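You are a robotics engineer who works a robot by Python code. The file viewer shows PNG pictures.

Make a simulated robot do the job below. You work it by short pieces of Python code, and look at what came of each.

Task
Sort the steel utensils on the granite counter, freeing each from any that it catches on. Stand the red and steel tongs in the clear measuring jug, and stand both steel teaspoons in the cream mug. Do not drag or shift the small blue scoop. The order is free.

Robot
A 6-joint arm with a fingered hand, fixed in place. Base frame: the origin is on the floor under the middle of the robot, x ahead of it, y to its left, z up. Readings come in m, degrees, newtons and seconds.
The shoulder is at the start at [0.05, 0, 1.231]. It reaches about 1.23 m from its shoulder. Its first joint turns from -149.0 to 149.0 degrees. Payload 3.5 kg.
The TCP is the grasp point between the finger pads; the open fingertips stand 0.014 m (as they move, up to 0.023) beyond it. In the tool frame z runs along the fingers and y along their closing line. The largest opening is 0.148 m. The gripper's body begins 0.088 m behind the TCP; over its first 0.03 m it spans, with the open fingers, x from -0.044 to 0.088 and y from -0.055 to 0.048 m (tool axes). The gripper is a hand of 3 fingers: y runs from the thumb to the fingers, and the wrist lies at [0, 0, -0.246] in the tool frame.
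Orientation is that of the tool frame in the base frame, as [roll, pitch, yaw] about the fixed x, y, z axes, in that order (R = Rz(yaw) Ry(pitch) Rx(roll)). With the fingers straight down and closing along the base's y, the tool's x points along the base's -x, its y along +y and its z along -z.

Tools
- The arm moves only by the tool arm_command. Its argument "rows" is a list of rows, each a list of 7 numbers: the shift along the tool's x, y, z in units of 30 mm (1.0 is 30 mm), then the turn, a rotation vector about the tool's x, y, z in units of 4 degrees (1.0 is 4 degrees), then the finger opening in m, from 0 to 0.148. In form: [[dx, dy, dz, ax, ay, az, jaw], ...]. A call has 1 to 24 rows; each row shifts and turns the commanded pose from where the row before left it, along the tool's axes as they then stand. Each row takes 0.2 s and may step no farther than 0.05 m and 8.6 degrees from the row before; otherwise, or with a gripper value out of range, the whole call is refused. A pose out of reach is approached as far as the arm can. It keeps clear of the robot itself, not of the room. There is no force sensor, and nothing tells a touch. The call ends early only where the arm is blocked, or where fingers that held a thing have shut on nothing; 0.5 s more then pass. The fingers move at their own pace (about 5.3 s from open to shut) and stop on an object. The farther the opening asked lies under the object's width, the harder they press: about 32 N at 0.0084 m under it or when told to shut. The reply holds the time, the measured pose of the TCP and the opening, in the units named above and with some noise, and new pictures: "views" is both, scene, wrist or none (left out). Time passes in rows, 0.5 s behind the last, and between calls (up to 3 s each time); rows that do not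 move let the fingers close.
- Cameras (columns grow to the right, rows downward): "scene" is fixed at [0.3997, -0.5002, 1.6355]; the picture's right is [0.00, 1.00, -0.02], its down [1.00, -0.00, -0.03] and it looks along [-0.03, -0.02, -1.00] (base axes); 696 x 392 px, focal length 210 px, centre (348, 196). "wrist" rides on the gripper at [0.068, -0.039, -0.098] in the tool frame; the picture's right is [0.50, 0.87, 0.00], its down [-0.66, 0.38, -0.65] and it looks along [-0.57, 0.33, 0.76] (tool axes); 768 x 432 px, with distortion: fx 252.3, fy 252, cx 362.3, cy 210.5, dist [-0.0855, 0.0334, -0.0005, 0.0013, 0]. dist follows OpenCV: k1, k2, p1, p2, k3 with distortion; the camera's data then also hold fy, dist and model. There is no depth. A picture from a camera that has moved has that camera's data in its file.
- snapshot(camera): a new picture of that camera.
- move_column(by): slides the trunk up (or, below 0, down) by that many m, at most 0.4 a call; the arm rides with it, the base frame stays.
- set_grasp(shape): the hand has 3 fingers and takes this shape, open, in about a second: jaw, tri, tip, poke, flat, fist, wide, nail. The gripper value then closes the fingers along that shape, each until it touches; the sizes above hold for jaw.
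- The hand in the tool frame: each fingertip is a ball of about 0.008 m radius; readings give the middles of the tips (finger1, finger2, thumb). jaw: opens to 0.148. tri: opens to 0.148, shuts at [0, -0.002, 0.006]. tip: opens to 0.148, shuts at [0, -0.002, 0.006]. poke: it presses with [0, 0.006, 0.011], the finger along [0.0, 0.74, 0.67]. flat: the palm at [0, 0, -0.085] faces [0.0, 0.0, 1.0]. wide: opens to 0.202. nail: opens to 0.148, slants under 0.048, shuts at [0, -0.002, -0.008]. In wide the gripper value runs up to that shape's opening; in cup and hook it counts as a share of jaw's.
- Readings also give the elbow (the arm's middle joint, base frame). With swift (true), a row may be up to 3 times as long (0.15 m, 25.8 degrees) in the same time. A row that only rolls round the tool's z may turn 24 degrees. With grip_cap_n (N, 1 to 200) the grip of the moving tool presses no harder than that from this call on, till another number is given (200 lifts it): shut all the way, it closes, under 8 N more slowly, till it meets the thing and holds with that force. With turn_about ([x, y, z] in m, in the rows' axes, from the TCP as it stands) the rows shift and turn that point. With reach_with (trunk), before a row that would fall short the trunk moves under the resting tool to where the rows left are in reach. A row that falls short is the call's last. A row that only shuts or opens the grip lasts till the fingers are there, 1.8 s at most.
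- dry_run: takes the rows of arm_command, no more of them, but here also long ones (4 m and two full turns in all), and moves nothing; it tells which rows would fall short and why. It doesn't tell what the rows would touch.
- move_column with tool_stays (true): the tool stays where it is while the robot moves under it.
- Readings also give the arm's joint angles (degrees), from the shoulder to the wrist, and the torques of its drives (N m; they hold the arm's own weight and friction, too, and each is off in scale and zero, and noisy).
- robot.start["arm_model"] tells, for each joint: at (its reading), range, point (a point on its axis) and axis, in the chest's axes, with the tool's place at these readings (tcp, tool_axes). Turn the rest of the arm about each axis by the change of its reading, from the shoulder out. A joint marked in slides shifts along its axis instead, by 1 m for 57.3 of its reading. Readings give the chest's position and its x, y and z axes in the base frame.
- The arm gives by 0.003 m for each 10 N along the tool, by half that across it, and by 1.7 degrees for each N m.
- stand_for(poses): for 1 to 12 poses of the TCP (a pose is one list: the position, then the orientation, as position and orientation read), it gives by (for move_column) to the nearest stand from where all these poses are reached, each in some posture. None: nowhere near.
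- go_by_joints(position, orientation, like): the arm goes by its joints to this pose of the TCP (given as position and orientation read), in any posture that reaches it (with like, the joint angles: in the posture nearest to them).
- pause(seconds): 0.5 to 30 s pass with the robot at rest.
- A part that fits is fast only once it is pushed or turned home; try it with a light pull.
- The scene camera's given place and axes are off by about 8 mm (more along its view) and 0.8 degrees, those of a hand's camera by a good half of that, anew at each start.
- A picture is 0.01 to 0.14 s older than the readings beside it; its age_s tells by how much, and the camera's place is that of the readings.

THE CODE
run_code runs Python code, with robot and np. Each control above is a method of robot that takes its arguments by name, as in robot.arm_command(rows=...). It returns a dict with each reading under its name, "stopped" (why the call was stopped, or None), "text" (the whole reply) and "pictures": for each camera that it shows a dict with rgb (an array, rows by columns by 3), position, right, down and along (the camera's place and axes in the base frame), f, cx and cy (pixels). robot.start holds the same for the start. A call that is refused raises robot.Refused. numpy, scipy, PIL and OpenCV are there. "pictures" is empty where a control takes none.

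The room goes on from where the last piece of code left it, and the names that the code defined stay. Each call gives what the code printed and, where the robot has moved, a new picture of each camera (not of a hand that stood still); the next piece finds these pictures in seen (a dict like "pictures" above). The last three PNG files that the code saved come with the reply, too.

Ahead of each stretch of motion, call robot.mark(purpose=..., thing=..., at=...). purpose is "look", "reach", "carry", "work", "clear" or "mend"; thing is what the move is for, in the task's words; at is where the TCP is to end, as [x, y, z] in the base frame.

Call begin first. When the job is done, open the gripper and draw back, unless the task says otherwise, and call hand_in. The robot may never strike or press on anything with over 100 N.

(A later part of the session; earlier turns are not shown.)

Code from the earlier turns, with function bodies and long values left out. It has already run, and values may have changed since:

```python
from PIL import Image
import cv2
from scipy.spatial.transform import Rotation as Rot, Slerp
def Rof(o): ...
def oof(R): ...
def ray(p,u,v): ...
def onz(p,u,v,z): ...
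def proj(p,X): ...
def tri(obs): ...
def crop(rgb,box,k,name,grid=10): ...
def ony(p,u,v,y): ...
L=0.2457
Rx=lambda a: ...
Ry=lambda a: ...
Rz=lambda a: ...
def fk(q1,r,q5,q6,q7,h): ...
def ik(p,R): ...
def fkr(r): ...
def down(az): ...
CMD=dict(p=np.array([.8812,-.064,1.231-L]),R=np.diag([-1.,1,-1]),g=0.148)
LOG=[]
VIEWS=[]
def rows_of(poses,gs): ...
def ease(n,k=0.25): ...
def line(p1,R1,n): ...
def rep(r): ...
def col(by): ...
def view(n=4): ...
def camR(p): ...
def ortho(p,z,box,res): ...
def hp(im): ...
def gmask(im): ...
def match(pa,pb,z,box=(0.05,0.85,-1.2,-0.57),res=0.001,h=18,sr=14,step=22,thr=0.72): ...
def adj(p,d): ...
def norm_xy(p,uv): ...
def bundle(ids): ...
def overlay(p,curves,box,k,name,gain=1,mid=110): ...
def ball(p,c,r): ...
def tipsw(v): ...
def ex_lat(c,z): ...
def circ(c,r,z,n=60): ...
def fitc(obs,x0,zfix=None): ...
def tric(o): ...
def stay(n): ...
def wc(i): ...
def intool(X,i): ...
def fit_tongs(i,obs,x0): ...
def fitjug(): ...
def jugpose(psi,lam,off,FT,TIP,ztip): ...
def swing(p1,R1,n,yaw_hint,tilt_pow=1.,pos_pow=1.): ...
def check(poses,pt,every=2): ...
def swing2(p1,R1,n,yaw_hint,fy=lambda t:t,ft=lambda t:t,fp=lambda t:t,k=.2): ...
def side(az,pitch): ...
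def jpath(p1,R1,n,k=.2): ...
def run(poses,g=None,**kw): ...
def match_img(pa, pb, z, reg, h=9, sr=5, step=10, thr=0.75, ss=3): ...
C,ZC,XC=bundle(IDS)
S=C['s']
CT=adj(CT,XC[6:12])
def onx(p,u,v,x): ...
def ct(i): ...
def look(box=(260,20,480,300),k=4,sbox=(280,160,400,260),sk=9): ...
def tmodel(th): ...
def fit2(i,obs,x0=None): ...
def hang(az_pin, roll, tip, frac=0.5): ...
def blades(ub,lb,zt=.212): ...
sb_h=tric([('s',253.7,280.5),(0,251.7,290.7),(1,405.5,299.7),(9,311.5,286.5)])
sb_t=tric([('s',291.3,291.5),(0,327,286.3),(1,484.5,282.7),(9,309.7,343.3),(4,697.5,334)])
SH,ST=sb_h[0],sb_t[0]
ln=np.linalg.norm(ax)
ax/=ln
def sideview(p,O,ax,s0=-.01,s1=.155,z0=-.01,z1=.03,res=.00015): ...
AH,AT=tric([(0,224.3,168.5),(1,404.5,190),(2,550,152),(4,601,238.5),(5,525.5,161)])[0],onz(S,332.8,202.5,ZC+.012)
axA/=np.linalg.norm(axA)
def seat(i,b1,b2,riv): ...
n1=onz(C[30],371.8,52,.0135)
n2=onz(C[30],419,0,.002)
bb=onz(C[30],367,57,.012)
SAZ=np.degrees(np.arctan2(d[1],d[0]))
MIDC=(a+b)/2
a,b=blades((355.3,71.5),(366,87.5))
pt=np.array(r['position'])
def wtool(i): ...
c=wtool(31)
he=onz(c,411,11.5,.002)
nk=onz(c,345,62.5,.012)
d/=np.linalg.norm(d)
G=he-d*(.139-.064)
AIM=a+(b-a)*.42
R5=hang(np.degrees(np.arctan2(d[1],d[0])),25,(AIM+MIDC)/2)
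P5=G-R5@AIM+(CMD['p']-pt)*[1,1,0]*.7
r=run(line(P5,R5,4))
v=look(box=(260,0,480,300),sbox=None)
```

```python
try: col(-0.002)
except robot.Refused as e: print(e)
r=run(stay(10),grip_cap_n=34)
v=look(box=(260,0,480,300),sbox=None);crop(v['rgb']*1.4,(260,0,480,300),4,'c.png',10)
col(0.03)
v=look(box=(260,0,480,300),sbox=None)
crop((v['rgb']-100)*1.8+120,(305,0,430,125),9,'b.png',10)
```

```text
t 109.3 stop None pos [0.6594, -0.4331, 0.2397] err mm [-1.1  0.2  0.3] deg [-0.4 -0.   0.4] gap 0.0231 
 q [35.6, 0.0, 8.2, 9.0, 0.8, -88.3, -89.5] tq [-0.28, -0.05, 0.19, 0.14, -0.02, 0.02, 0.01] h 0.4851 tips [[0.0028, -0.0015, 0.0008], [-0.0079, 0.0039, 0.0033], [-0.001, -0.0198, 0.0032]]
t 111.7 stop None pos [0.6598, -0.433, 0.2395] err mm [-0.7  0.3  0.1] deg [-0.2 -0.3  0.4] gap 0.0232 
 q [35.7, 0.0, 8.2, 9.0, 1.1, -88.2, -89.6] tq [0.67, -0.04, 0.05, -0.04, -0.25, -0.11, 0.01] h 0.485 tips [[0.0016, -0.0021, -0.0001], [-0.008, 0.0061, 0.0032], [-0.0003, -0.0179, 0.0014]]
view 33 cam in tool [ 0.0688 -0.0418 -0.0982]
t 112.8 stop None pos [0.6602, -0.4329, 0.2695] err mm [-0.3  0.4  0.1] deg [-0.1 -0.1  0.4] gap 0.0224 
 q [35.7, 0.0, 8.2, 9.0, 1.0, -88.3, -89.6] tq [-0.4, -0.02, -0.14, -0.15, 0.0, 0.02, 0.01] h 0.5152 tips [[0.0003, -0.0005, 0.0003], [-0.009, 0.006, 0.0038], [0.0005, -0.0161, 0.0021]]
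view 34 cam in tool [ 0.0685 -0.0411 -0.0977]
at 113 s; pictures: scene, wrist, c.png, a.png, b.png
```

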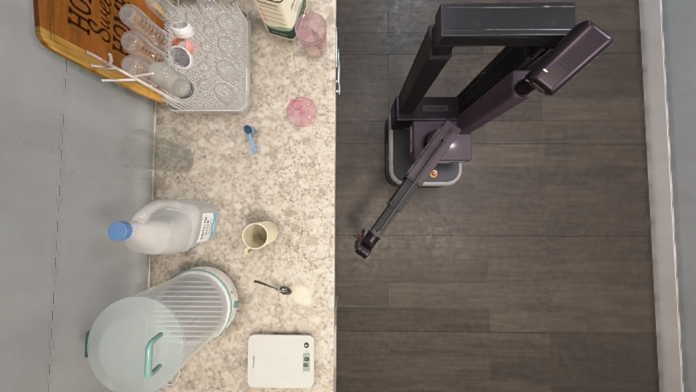

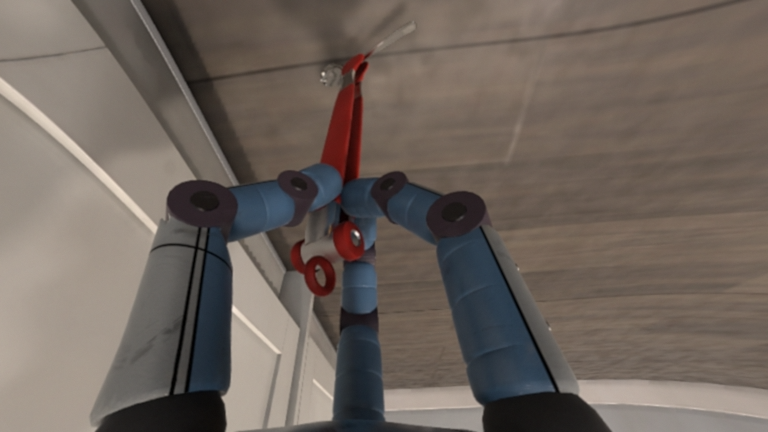

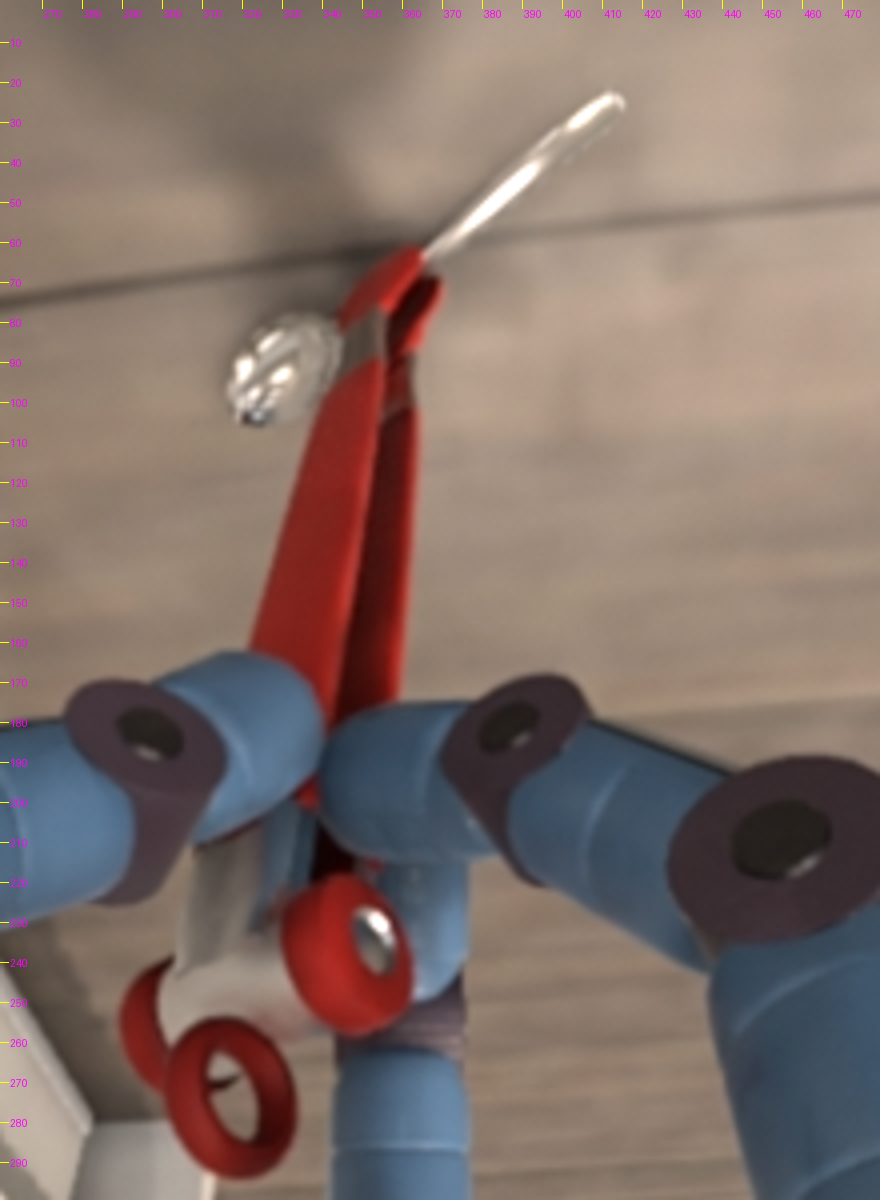

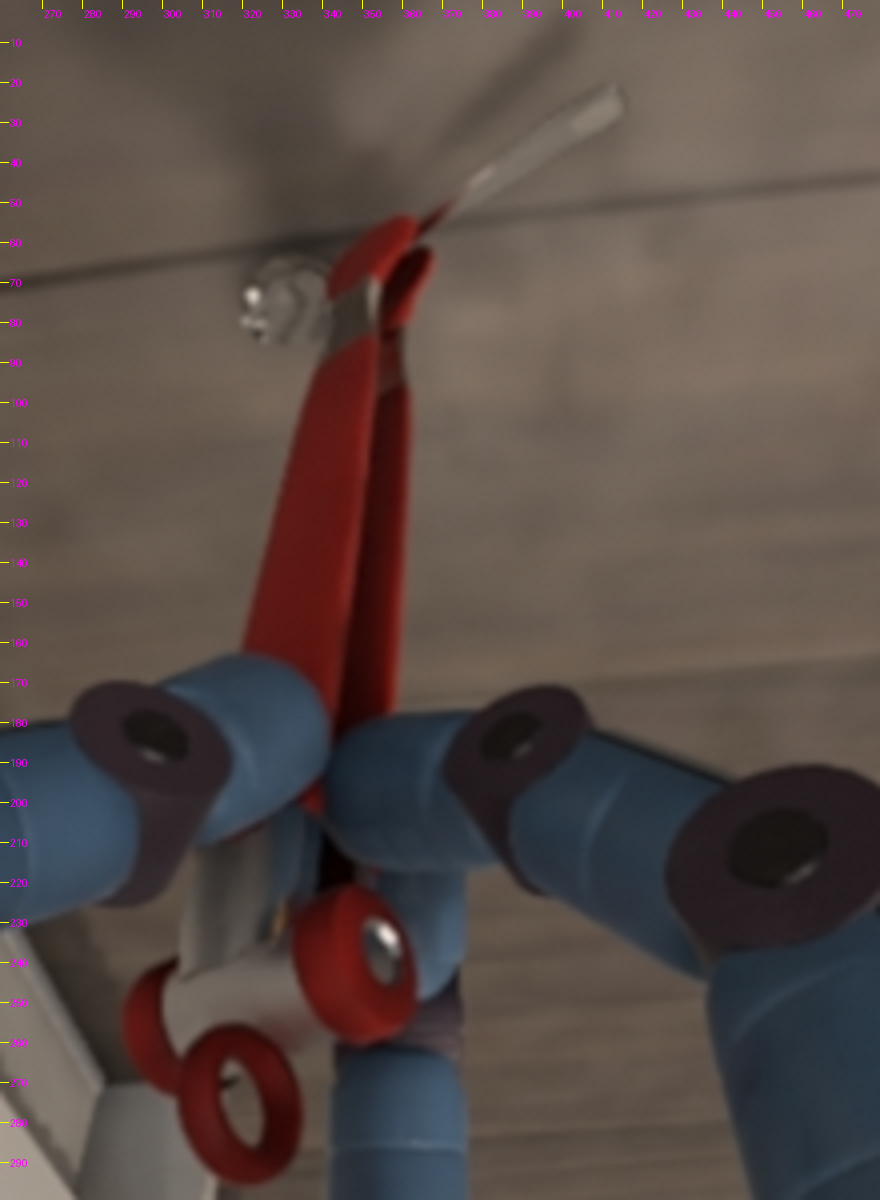

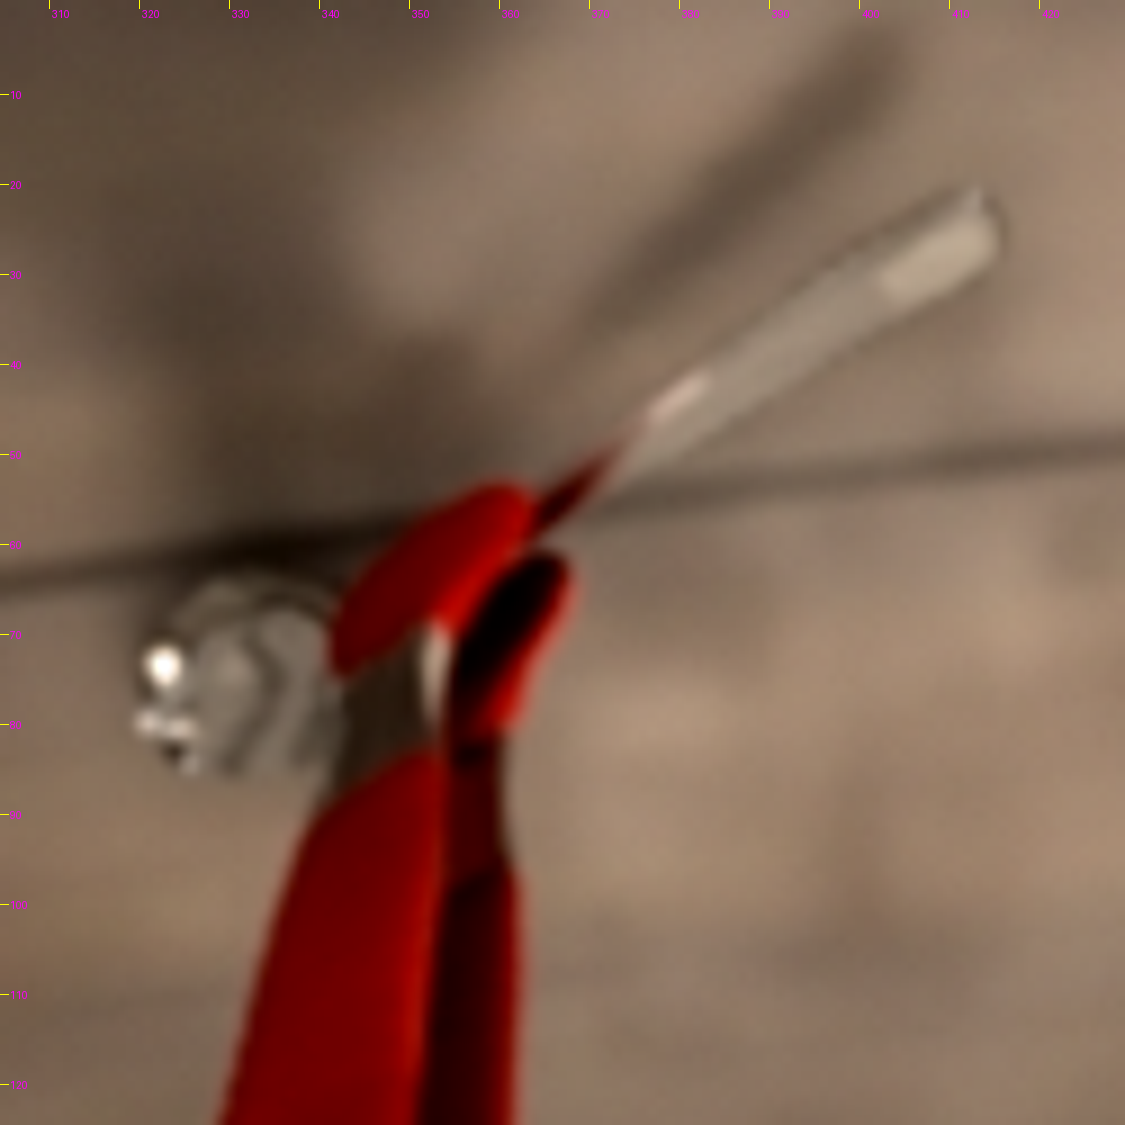

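```python
robot.mark(purpose='mend',thing='steel teaspoon',at=[.6,-.6,1.22])
col(0.07)
v=look(box=(260,0,480,300),sbox=(320,200,420,290),sk=10)
crop((v['rgb']-100)*1.8+120,(305,0,430,125),9,'c.png',10)
```

```text
t 114.5 stop None pos [0.659, -0.4332, 0.3398] err mm [-1.5  0.1  0.4] deg [-0.1 -0.1  0.4] gap 0.0221 
 q [35.7, 0.0, 8.2, 9.0, 1.0, -88.3, -89.6] tq [-0.13, -0.05, 0.17, 0.14, -0.01, 0.04, 0.0] h 0.5859 tips [[0.0003, -0.0005, 0.0], [-0.01, 0.0061, 0.0044], [0.0005, -0.0161, 0.0021]]
view 35 cam in tool [ 0.068  -0.0415 -0.0982]
at 114 s; pictures: scene, wrist, a.png, b.png, c.png
```

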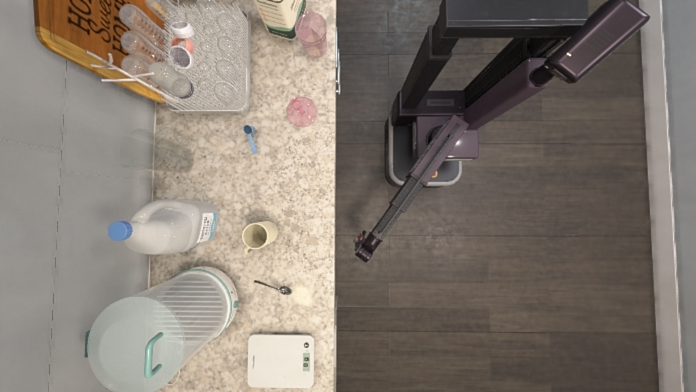

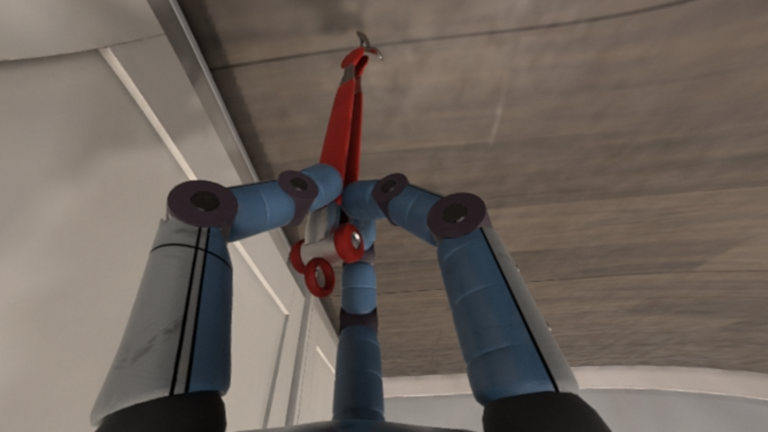

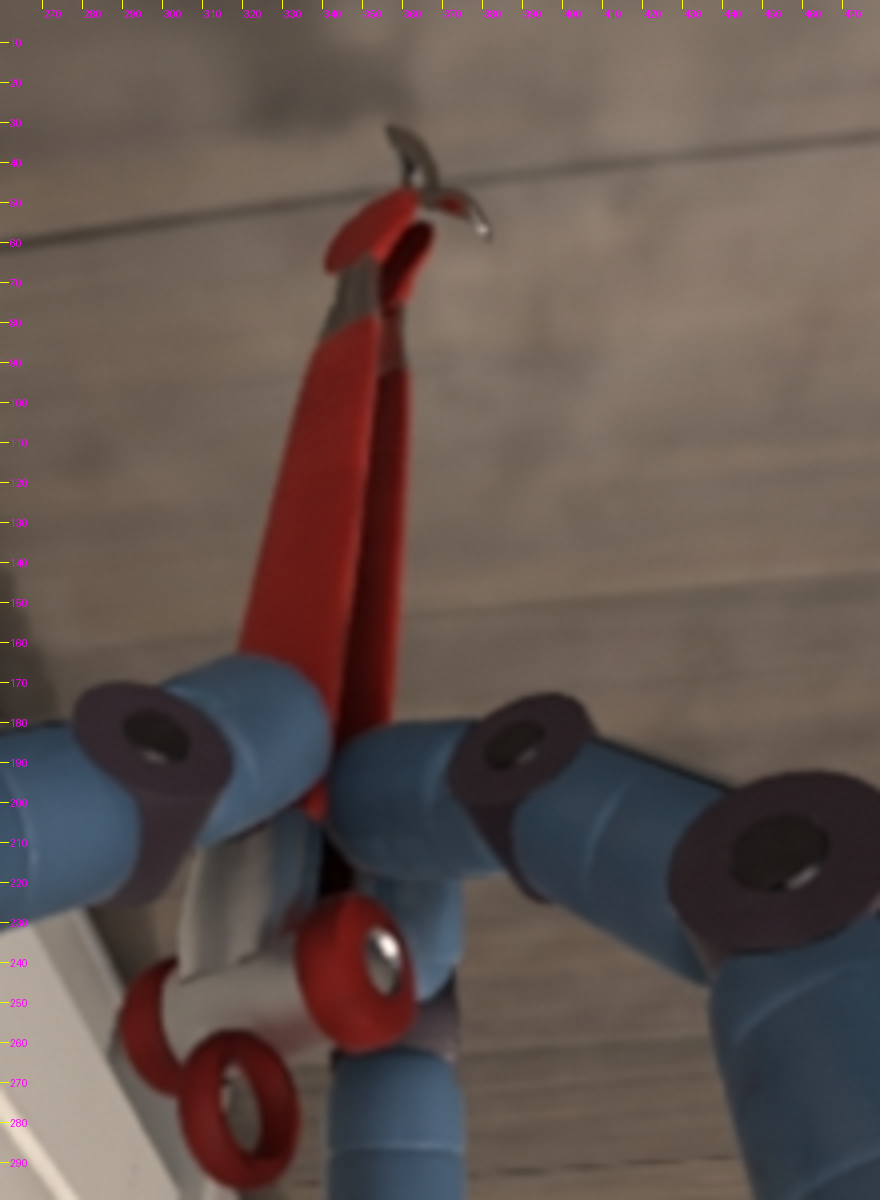

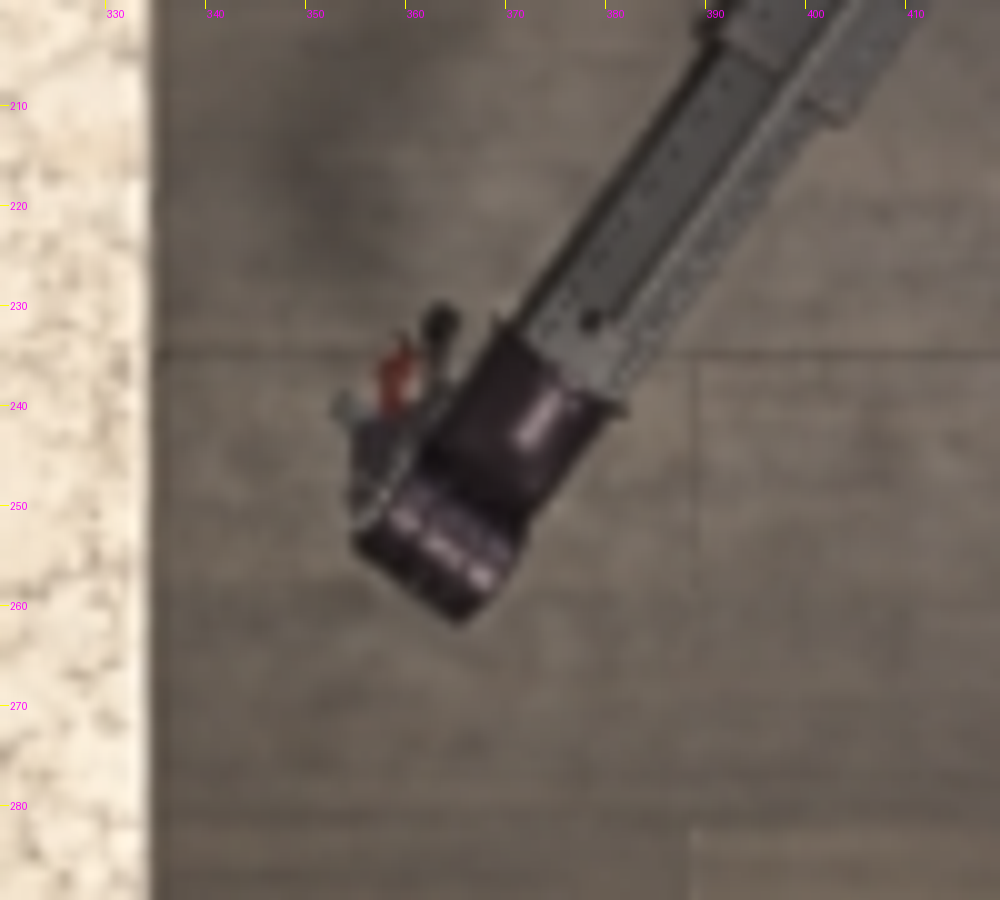

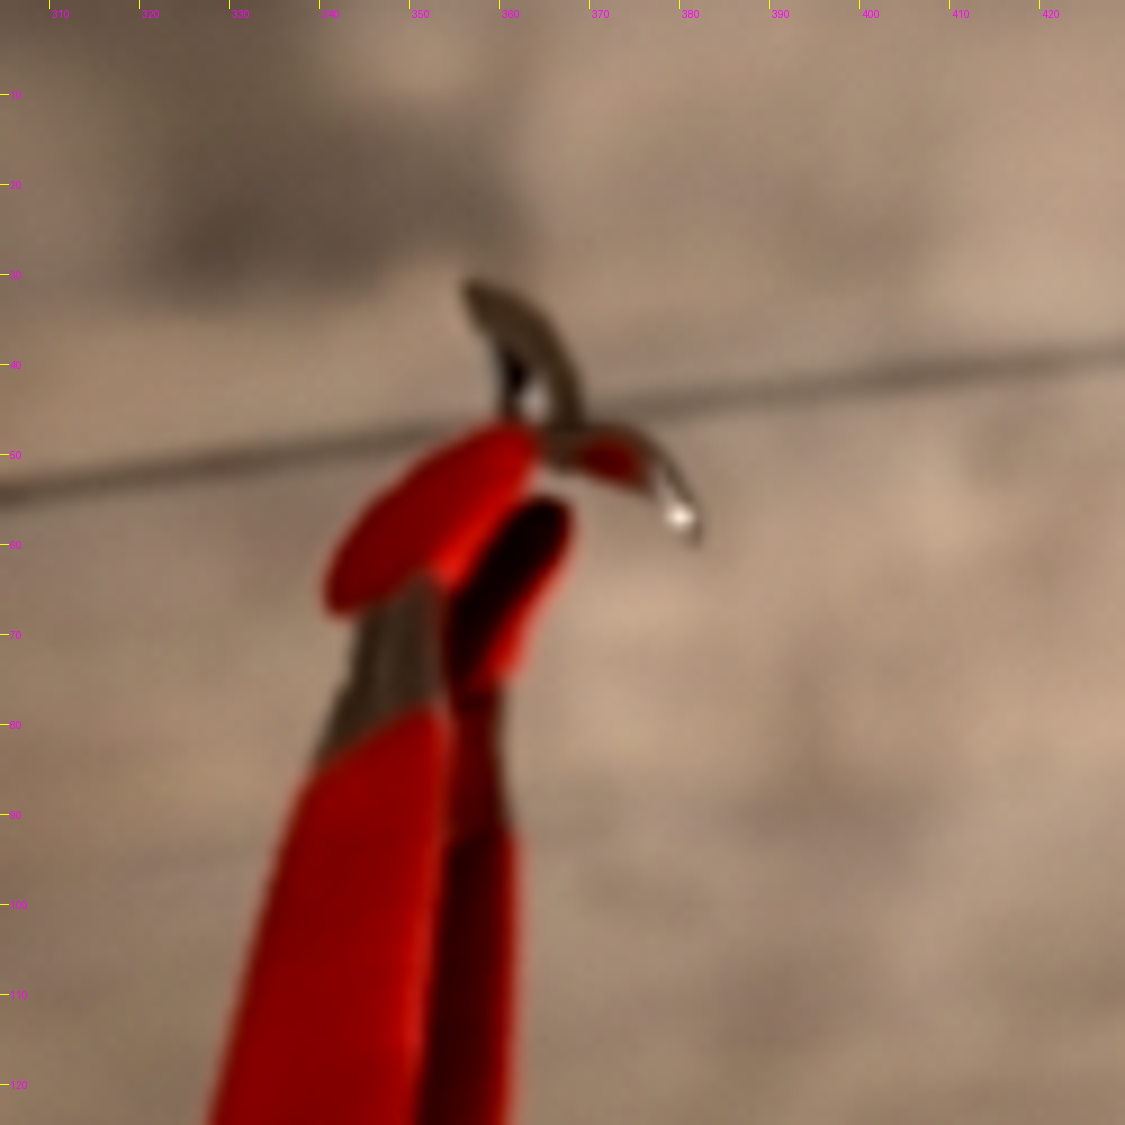

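```python
a,b=blades((352.5,57),(360,65.5));PIN=(a+b)/2+Rz(27)@[.012,0,-.008];print(PIN)
def slant(az,phi,tip,roll=27):
    return Rz(az)@Ry(-phi)@Rz(-az)@hang(az,roll,tip)
R6=slant(-58,21,PIN);P6=np.array([.56,-.44,0])-R6@PIN
path=swing2(P6,R6,24,-178,k=.12,ft=lambda t:t*t*(3-2*t),fp=lambda t:t*t*(3-2*t));check(path,PIN,3)
```

```text
tips [ 0.0238 -0.0201  0.24  ] [ 0.0202 -0.0077  0.24  ] mid [ 0.022  -0.0139  0.24  ] sep 0.012922579458590362 roll 16.298074472976452
[ 0.0327 -0.0085  0.232 ]
max step 0.012805211870239024 8.372113899034737
[ 0.657 -0.432  0.339] [ 0.637 -0.413  0.107] [ 35.72   0.74   0.92 -88.46 -76.27   0.58]
[ 0.639 -0.412  0.339] [ 0.63  -0.379  0.108] [ 35.67   0.71   2.01 -88.94 -51.41   0.58]
[ 0.617 -0.381  0.34 ] [ 0.632 -0.337  0.11 ] [ 35.58   0.67   4.63 -87.99 -26.54   0.58]
[ 0.597 -0.354  0.342] [ 0.643 -0.313  0.116] [ 35.47   0.63   6.81 -84.38  -1.82   0.58]
[ 0.576 -0.341  0.345] [ 0.65  -0.323  0.123] [ 35.33   0.58   6.19 -78.92  22.9    0.58]
[ 0.55  -0.344  0.349] [ 0.636 -0.364  0.131] [ 35.2    0.54   1.57 -74.16  48.26   0.58]
[ 0.516 -0.357  0.351] [ 0.592 -0.416  0.137] [ 35.11   0.52  -5.9  -73.1   74.27   0.58]
[ 0.499 -0.365  0.351] [ 0.56  -0.44   0.138] [ 35.09   0.51  -9.74 -74.59  87.65   0.58]
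every row is in reach
fingertips at the last pose, as now bent (base frame): [[0.498, -0.365, 0.352], [0.487, -0.366, 0.347], [0.507, -0.351, 0.347]]
at 114 s; pictures: scene, wrist
```

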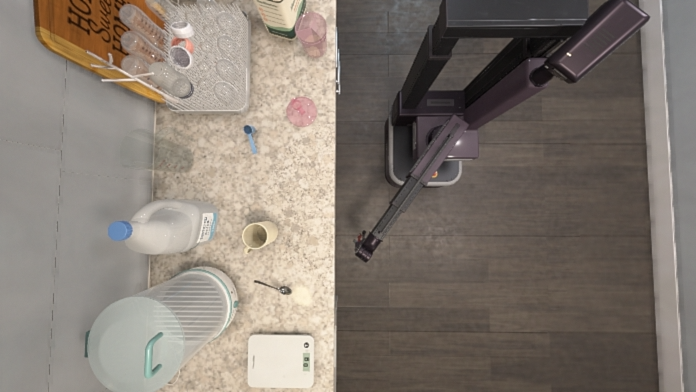

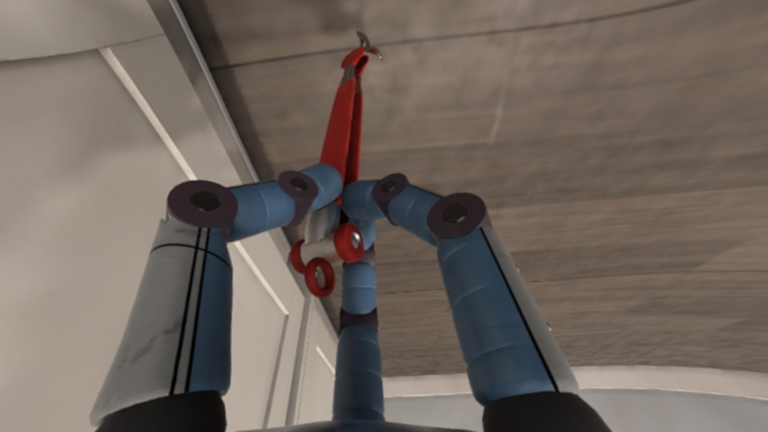

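```python
def swing3(X1,R1,pt,n,yaw_hint,fy=lambda t:t,ft=lambda t:t,fp=lambda t:t,k=.2):
    Ra=CMD['R'];h=(CMD['p']-L*Ra[:,2])[2];Xa=CMD['p']+Ra@pt;X1=np.r_[X1[:2],0]
    q=Rot.from_matrix(R1@Ra.T).as_quat();th=np.degrees(2*np.arctan2(q[2],q[3]));th+=360*np.round((yaw_hint-th)/360)
    tv=Rot.from_matrix(Rz(-th)@R1@Ra.T).as_rotvec();out=[]
    for t in ease(n,k):
        t=min(t,1.);R=Rz(th*fy(t))@Rot.from_rotvec(tv*ft(t)).as_matrix()@Ra
        p=Xa+(X1-Xa)*fp(t)-R@pt;p[2]=h+L*R[2,2];out.append((p,R))
    return out
sm=lambda t:t*t*(3-2*t)
path=swing3([.56,-.43],R6,PIN,24,-178,k=.12,ft=sm,fp=sm);check(path,PIN,3)
r=run(path)
v=look(box=(260,0,480,300),sbox=(320,200,420,290),sk=10)
crop((v['rgb']-100)*1.8+120,(305,0,430,125),9,'c.png',10)
```

```text
max step 0.0165622519479083 8.372113899034737
[ 0.656 -0.44   0.339] [ 0.636 -0.421  0.107] [ 36.26   0.74   0.93 -88.47 -76.81   0.58]
[ 0.636 -0.455  0.339] [ 0.628 -0.422  0.108] [ 38.5    0.74   2.06 -89.04 -54.24   0.58]
[ 0.6   -0.468  0.34 ] [ 0.614 -0.423  0.11 ] [ 42.01   0.72   4.83 -88.52 -32.94   0.58]
[ 0.553 -0.466  0.342] [ 0.598 -0.425  0.116] [ 45.57   0.67   7.69 -85.66 -11.88   0.58]
[ 0.509 -0.446  0.345] [ 0.583 -0.427  0.123] [ 47.34   0.6    8.37 -80.44  10.8    0.58]
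[ 0.483 -0.41   0.349] [ 0.569 -0.429  0.131] [ 45.14   0.53   4.34 -74.67  37.95   0.58]
[ 0.486 -0.371  0.351] [ 0.561 -0.43   0.137] [ 38.37   0.5   -4.91 -72.8   70.88   0.58]
[ 0.499 -0.355  0.351] [ 0.56  -0.43   0.138] [ 34.17   0.51  -9.99 -74.75  88.6    0.58]
every row is in reach
fingertips at the last pose, as now bent (base frame): [[0.498, -0.355, 0.352], [0.487, -0.356, 0.347], [0.507, -0.341, 0.347]]
t 119.9 stop None pos [0.4979, -0.3548, 0.351] err mm [-1.5 -0.  -0.5] deg [0.1 0.3 0.1] gap 0.0215 
 q [34.2, 0.0, 1.5, 2.3, -10.0, -74.9, 88.4] tq [0.52, 0.0, -0.21, 0.18, -0.14, 0.39, -0.03] h 0.5859 tips [[0.0, 0.0028, 0.0008], [-0.0093, 0.0048, 0.0039], [-0.0004, -0.0178, 0.0037]]
view 36 cam in tool [ 0.0684 -0.0388 -0.0966]
at 120 s; pictures: scene, wrist, a.png, b.png, c.png
```

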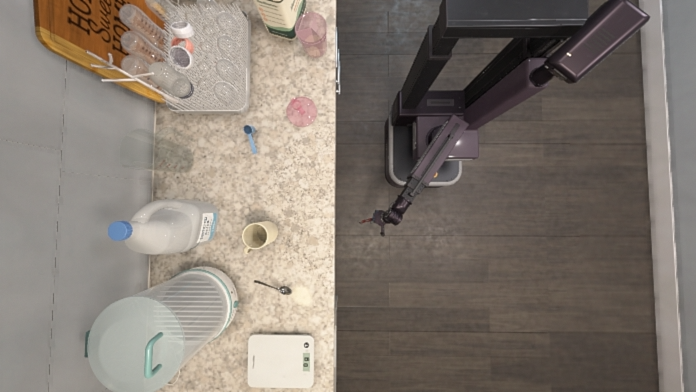

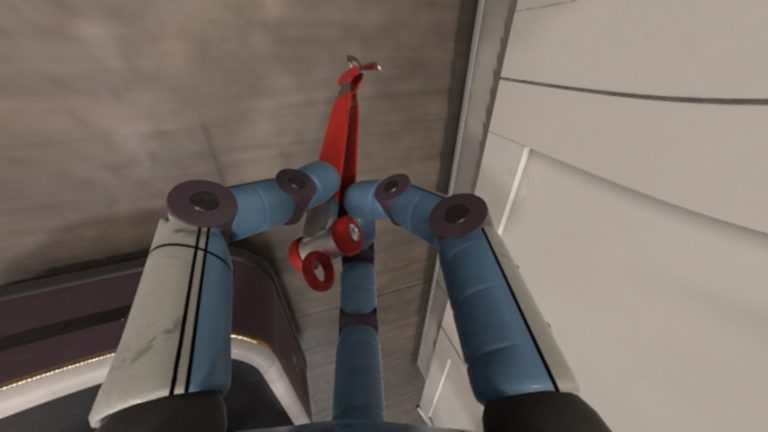

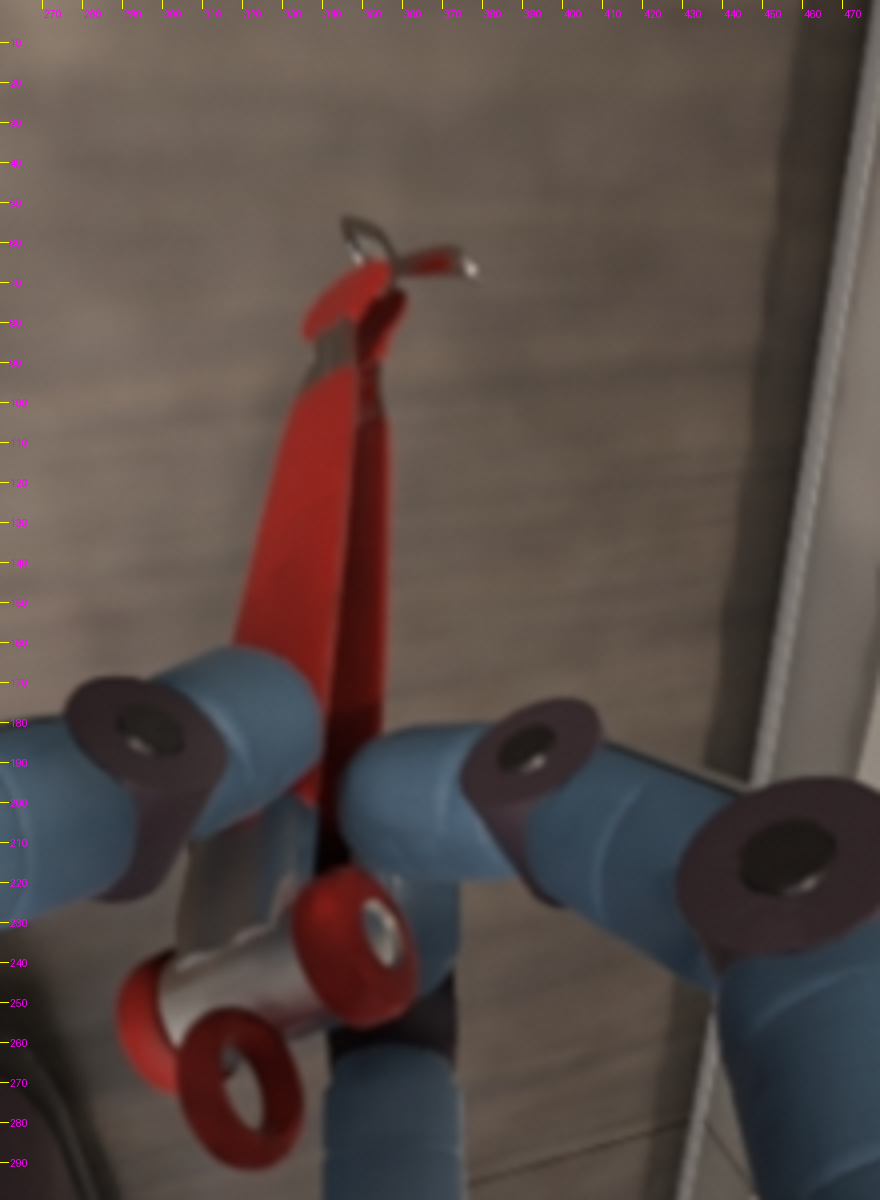

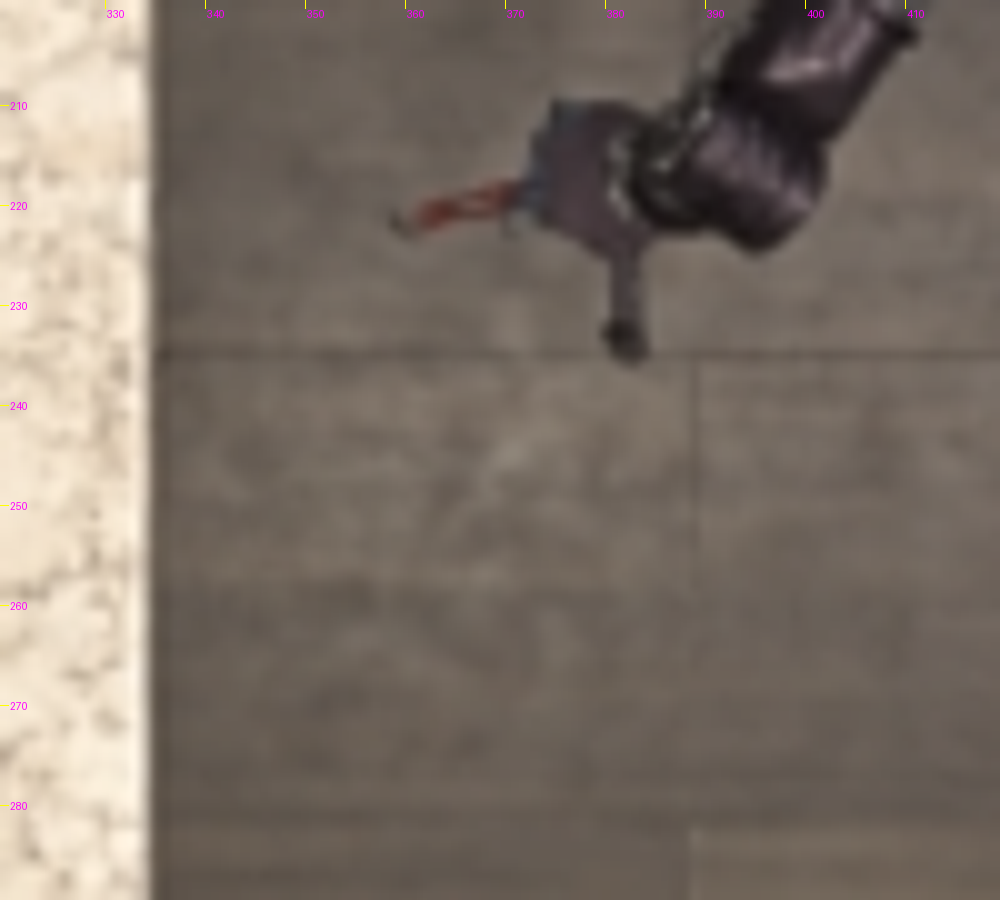

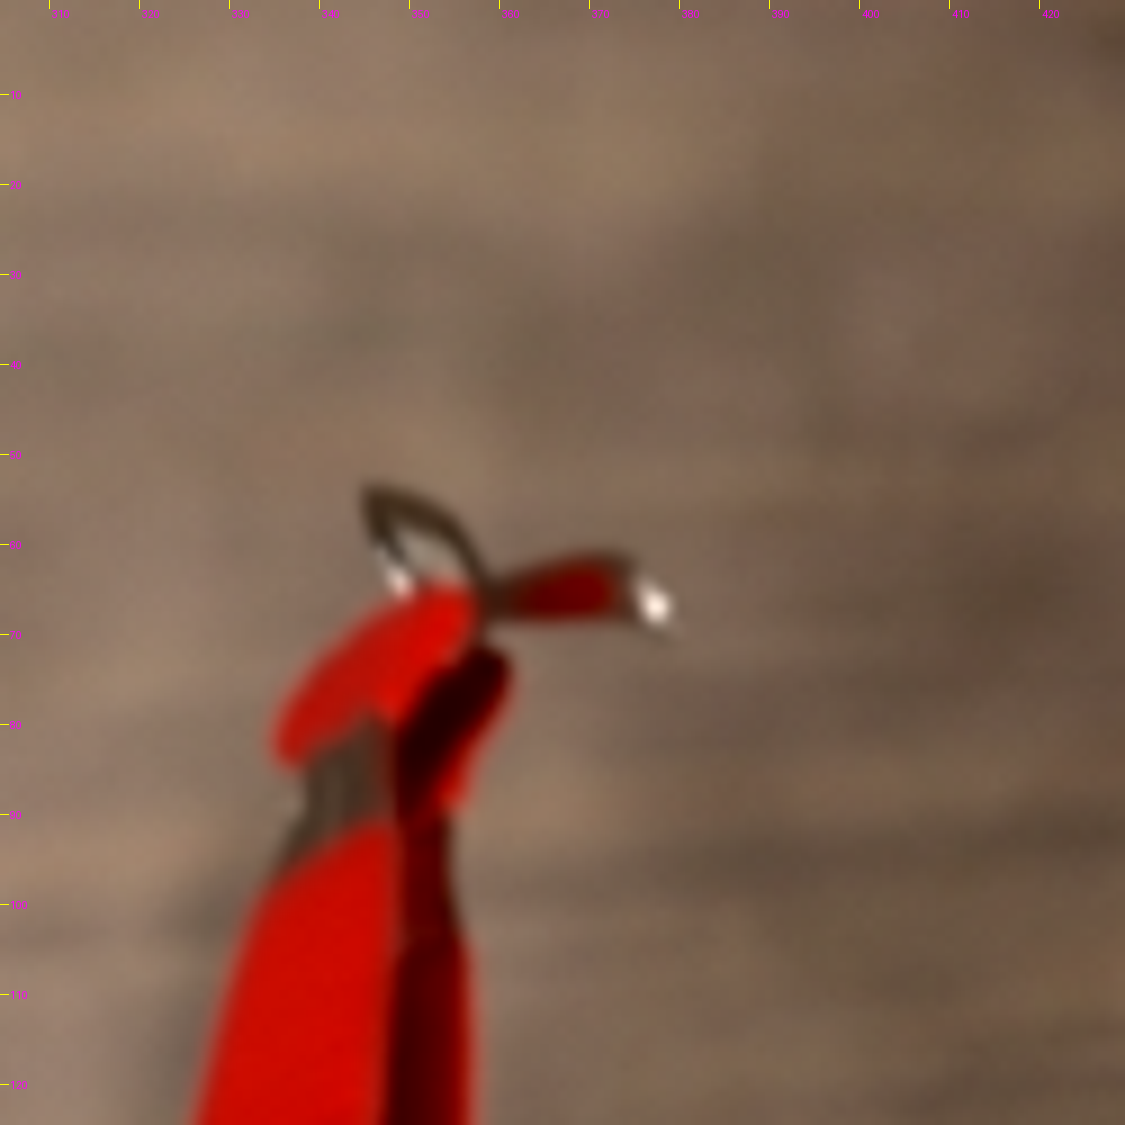

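```python
col(0.40);col(0.40);col(0.064)
v=look(box=(260,0,480,300),sbox=(320,190,440,290),sk=9)
crop(v['rgb'],(305,10,430,135),9,'c.png',10)
```

```text
t 126.2 stop None pos [0.4986, -0.355, 0.7513] err mm [-0.8 -0.2 -0.2] deg [-0.1  0.   0.3] gap 0.0219 
 q [34.2, 0.0, 1.5, 2.2, -10.0, -74.7, 88.4] tq [-0.21, -0.03, -0.18, -0.03, -0.23, 0.42, 0.0] h 0.9849 tips [[0.0015, 0.0005, -0.0001], [-0.0079, 0.0051, 0.0035], [0.0, -0.0191, 0.0029]]
t 131.5 stop None pos [0.4994, -0.3555, 1.1528] err mm [-0.  -0.7  1.3] deg [-0.1  0.   0.3] gap 0.0219 
 q [34.3, 0.0, 1.5, 2.2, -10.0, -74.7, 88.3] tq [-0.28, -0.05, -0.28, -0.12, -0.24, 0.42, 0.02] h 1.3849 tips [[0.0015, 0.0005, -0.0001], [-0.0079, 0.0051, 0.0035], [0.0, -0.0191, 0.0029]]
t 133.0 stop None pos [0.4983, -0.3554, 1.2165] err mm [-1.1 -0.6  1. ] deg [-0.1  0.   0.3] gap 0.0222 
 q [34.3, 0.0, 1.5, 2.2, -10.0, -74.6, 88.3] tq [-0.08, -0.04, -0.08, 0.12, -0.25, 0.41, 0.03] h 1.4489 tips [[0.0021, -0.0044, -0.0007], [-0.0079, 0.0051, 0.0035], [0.0, -0.0191, 0.0029]]
view 37 cam in tool [ 0.0686 -0.0371 -0.098 ]
at 134 s; pictures: scene, wrist, a.png, b.png, c.png
```

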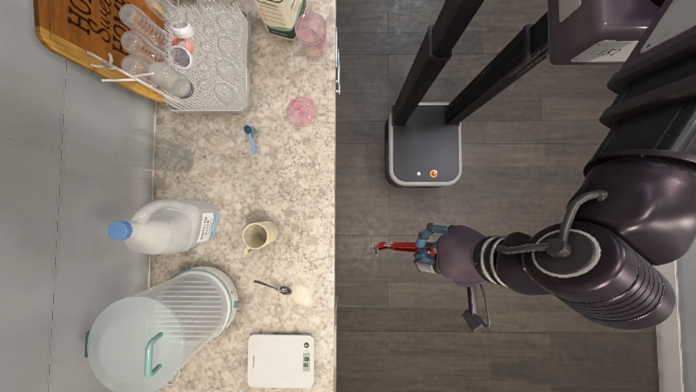

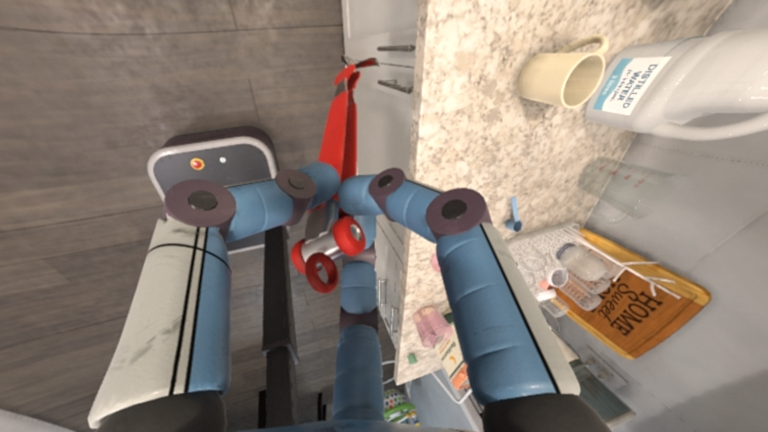

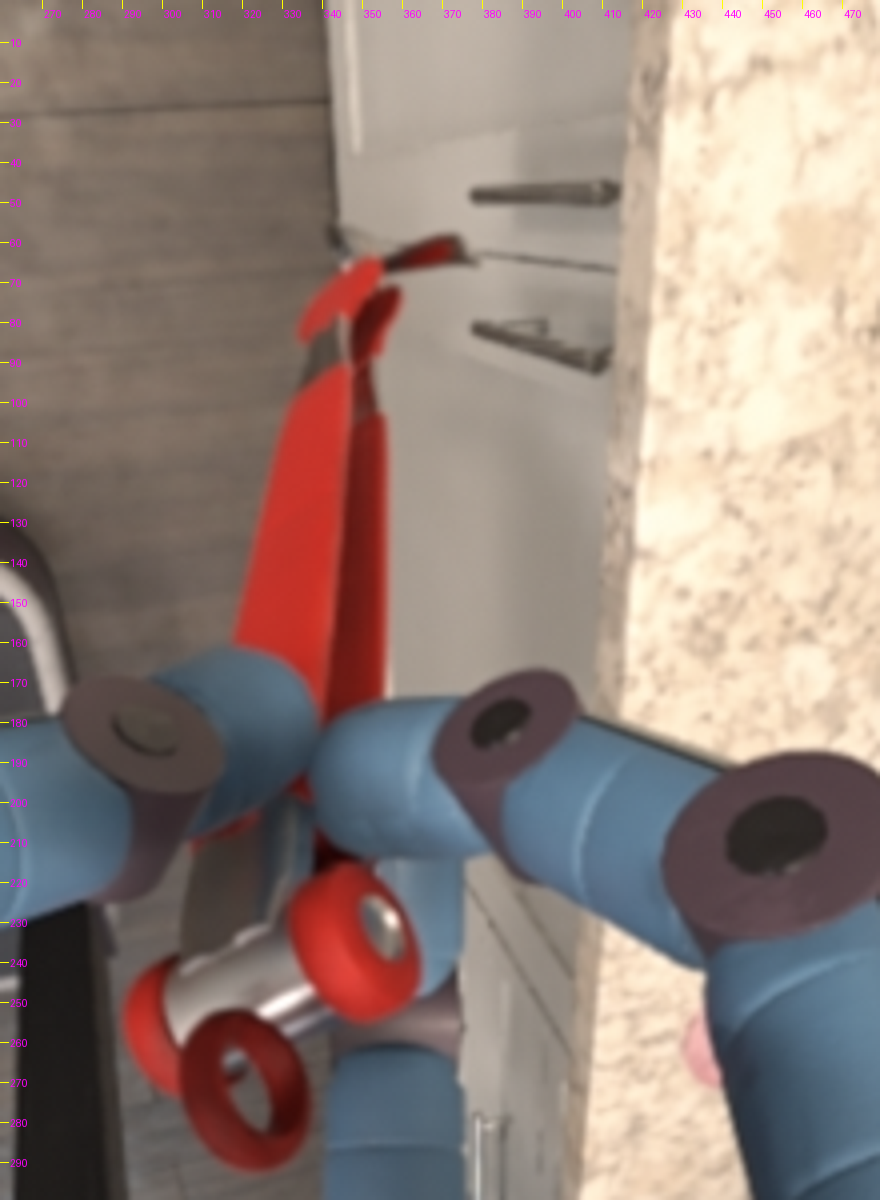

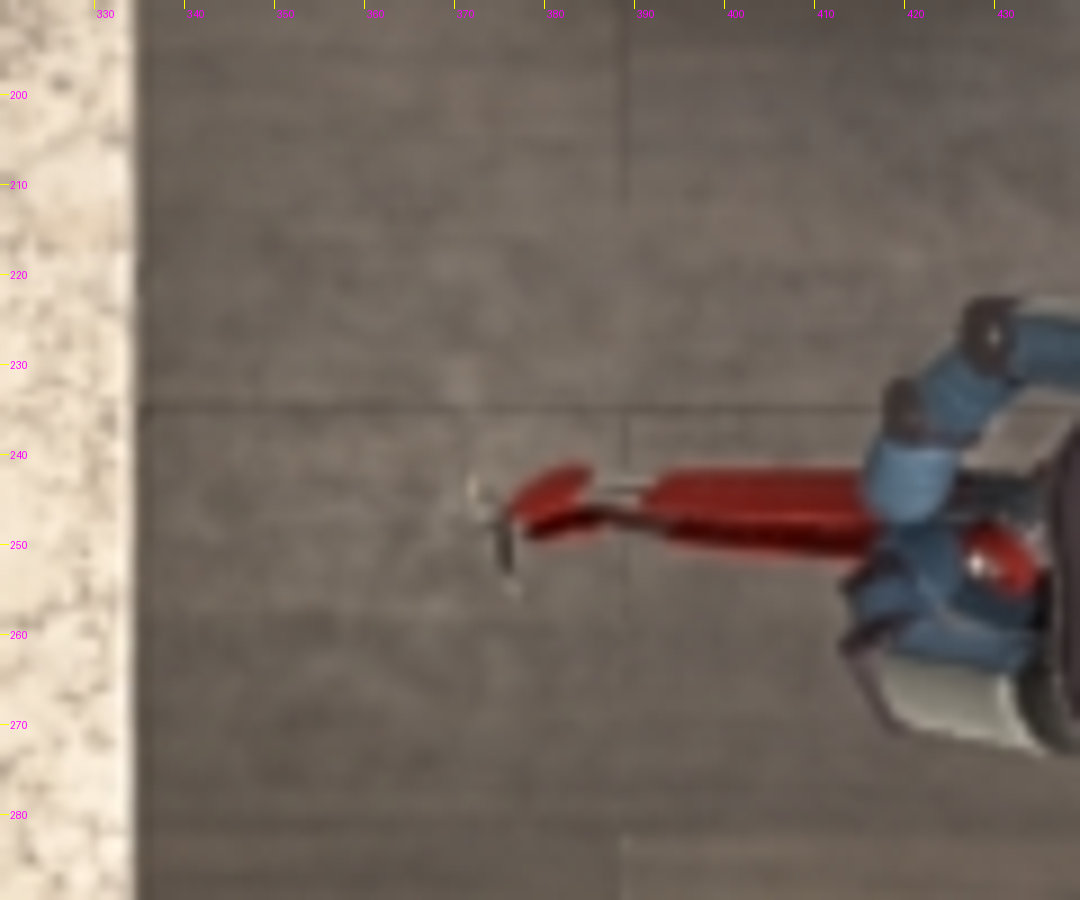

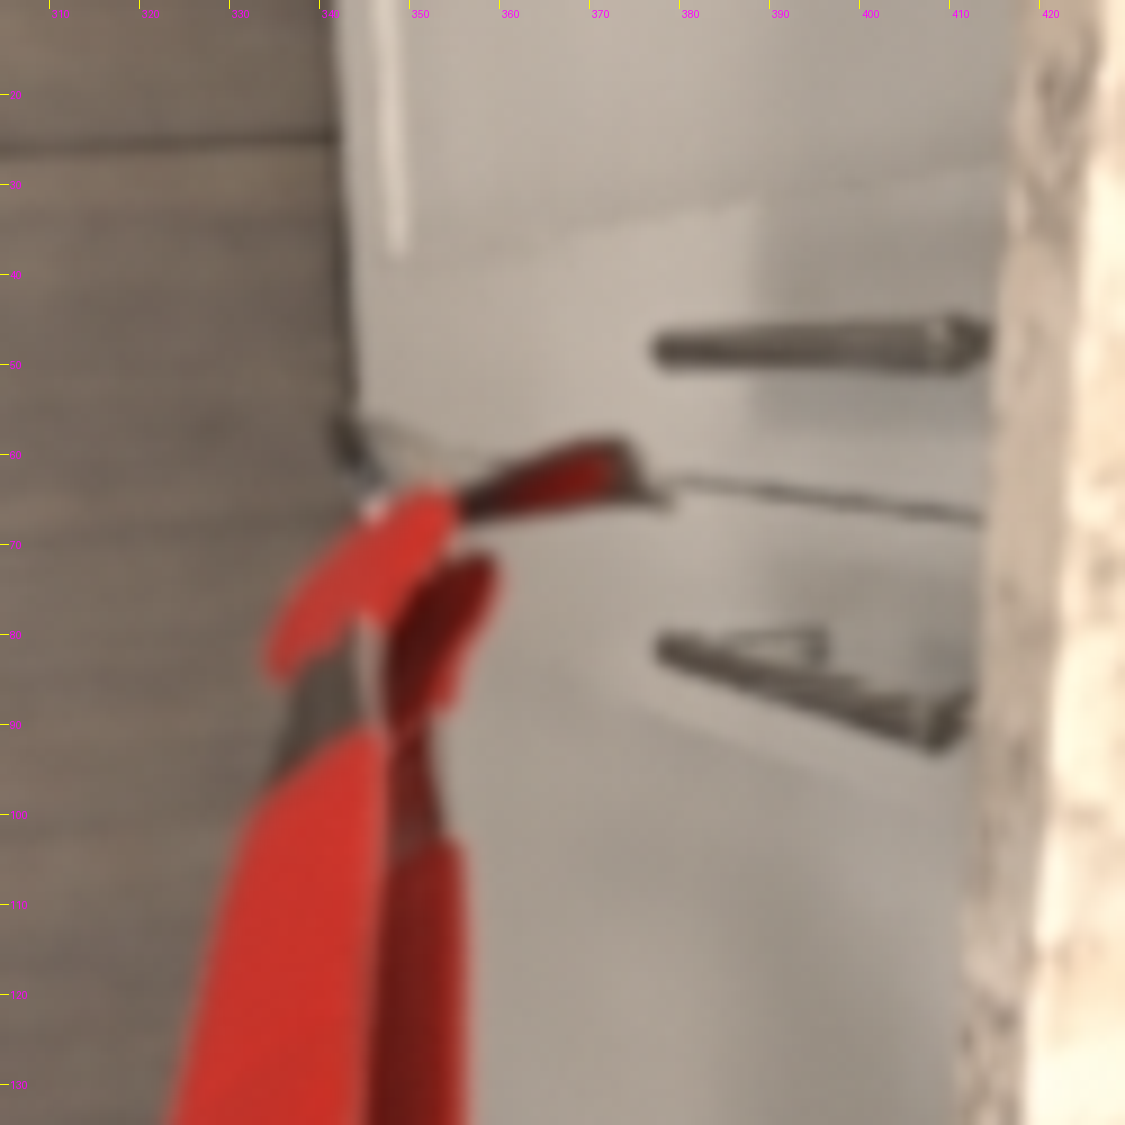

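```python
PIN=onz(CT,353.5,68.5,.232);print(PIN,CMD['p']+CMD['R']@PIN,tri([(wtool(37),378,63),(S,376.5,255.5)]))
R7=slant(-60,26,PIN)
robot.mark(purpose='mend',thing='steel teaspoon',at=[.42,-.63,1.2])
path=swing3([.52,-.675],R7,PIN,16,0,k=.3,ft=lambda t:sm(min(1,t/.45)));check(path,PIN,2)
r=run(path)
R8=slant(-62,44,PIN)
r=run(swing3([.50,-.70],R8,PIN,12,0,k=.4))
v=look(box=(260,0,480,300),sbox=(230,180,350,280),sk=9)
```

```text
[ 0.0074 -0.0109  0.232 ] [ 0.5401 -0.4157  0.995 ] (array([ 0.5483, -0.426 ,  1.0563]), [array([ 1. , -1.8]), array([ 0.3, -0.6])])
max step 0.023042668915550395 2.197140618341138
[ 0.498 -0.364  1.216] [ 0.539 -0.425  0.995] [ 35.06   0.51  -9.81 -74.47  87.77   1.45]
[ 0.492 -0.387  1.218] [ 0.537 -0.454  1.   ] [ 37.36   0.51  -9.75 -72.33  85.91   1.45]
[ 0.479 -0.419  1.225] [ 0.534 -0.499  1.014] [ 40.66   0.5   -9.83 -67.65  83.5    1.45]
[ 0.472 -0.461  1.228] [ 0.53  -0.545  1.019] [ 44.43   0.52  -8.69 -65.57  80.03   1.45]
[ 0.469 -0.507  1.228] [ 0.526 -0.592  1.019] [ 48.01   0.55  -7.19 -65.11  76.43   1.45]
[ 0.466 -0.551  1.228] [ 0.523 -0.636  1.019] [ 51.1    0.59  -5.88 -64.79  73.34   1.45]
[ 0.464 -0.58   1.228] [ 0.521 -0.665  1.019] [ 52.92   0.61  -5.1  -64.63  71.53   1.45]
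[ 0.463 -0.59   1.228] [ 0.52  -0.675  1.019] [ 53.5    0.61  -4.86 -64.59  70.96   1.45]
every row is in reach
fingertips at the last pose, as now bent (base frame): [[0.465, -0.588, 1.228], [0.453, -0.591, 1.223], [0.473, -0.577, 1.222]]
t 137.6 stop None pos [0.4639, -0.5888, 1.2286] err mm [1.  0.7 0.8] deg [-0.3 -0.2  0.3] gap 0.0225 
 q [53.5, 0.0, 4.6, 5.3, -4.8, -64.3, 70.7] tq [-0.07, -0.01, -0.16, -0.09, -0.13, 0.67, 0.04] h 1.4485 tips [[0.0, -0.0015, -0.0002], [-0.0092, 0.0061, 0.0048], [0.0005, -0.0187, 0.002]]
t 141.6 stop None pos [0.4171, -0.5596, 1.2709] err mm [-0.9  0.5 -0.8] deg [-0.1 -0.   0.3] gap 0.0218 
 q [54.3, 0.0, 1.4, 2.1, -9.2, -46.9, 74.6] tq [0.0, -0.03, 0.09, 0.08, -0.13, 1.04, 0.03] h 1.4482 tips [[0.0004, 0.0016, 0.0005], [-0.0105, 0.0035, 0.004], [0.0, -0.0184, 0.0026]]
view 38 cam in tool [ 0.0664 -0.0373 -0.098 ]
at 142 s; pictures: scene, wrist, a.png, b.png
```

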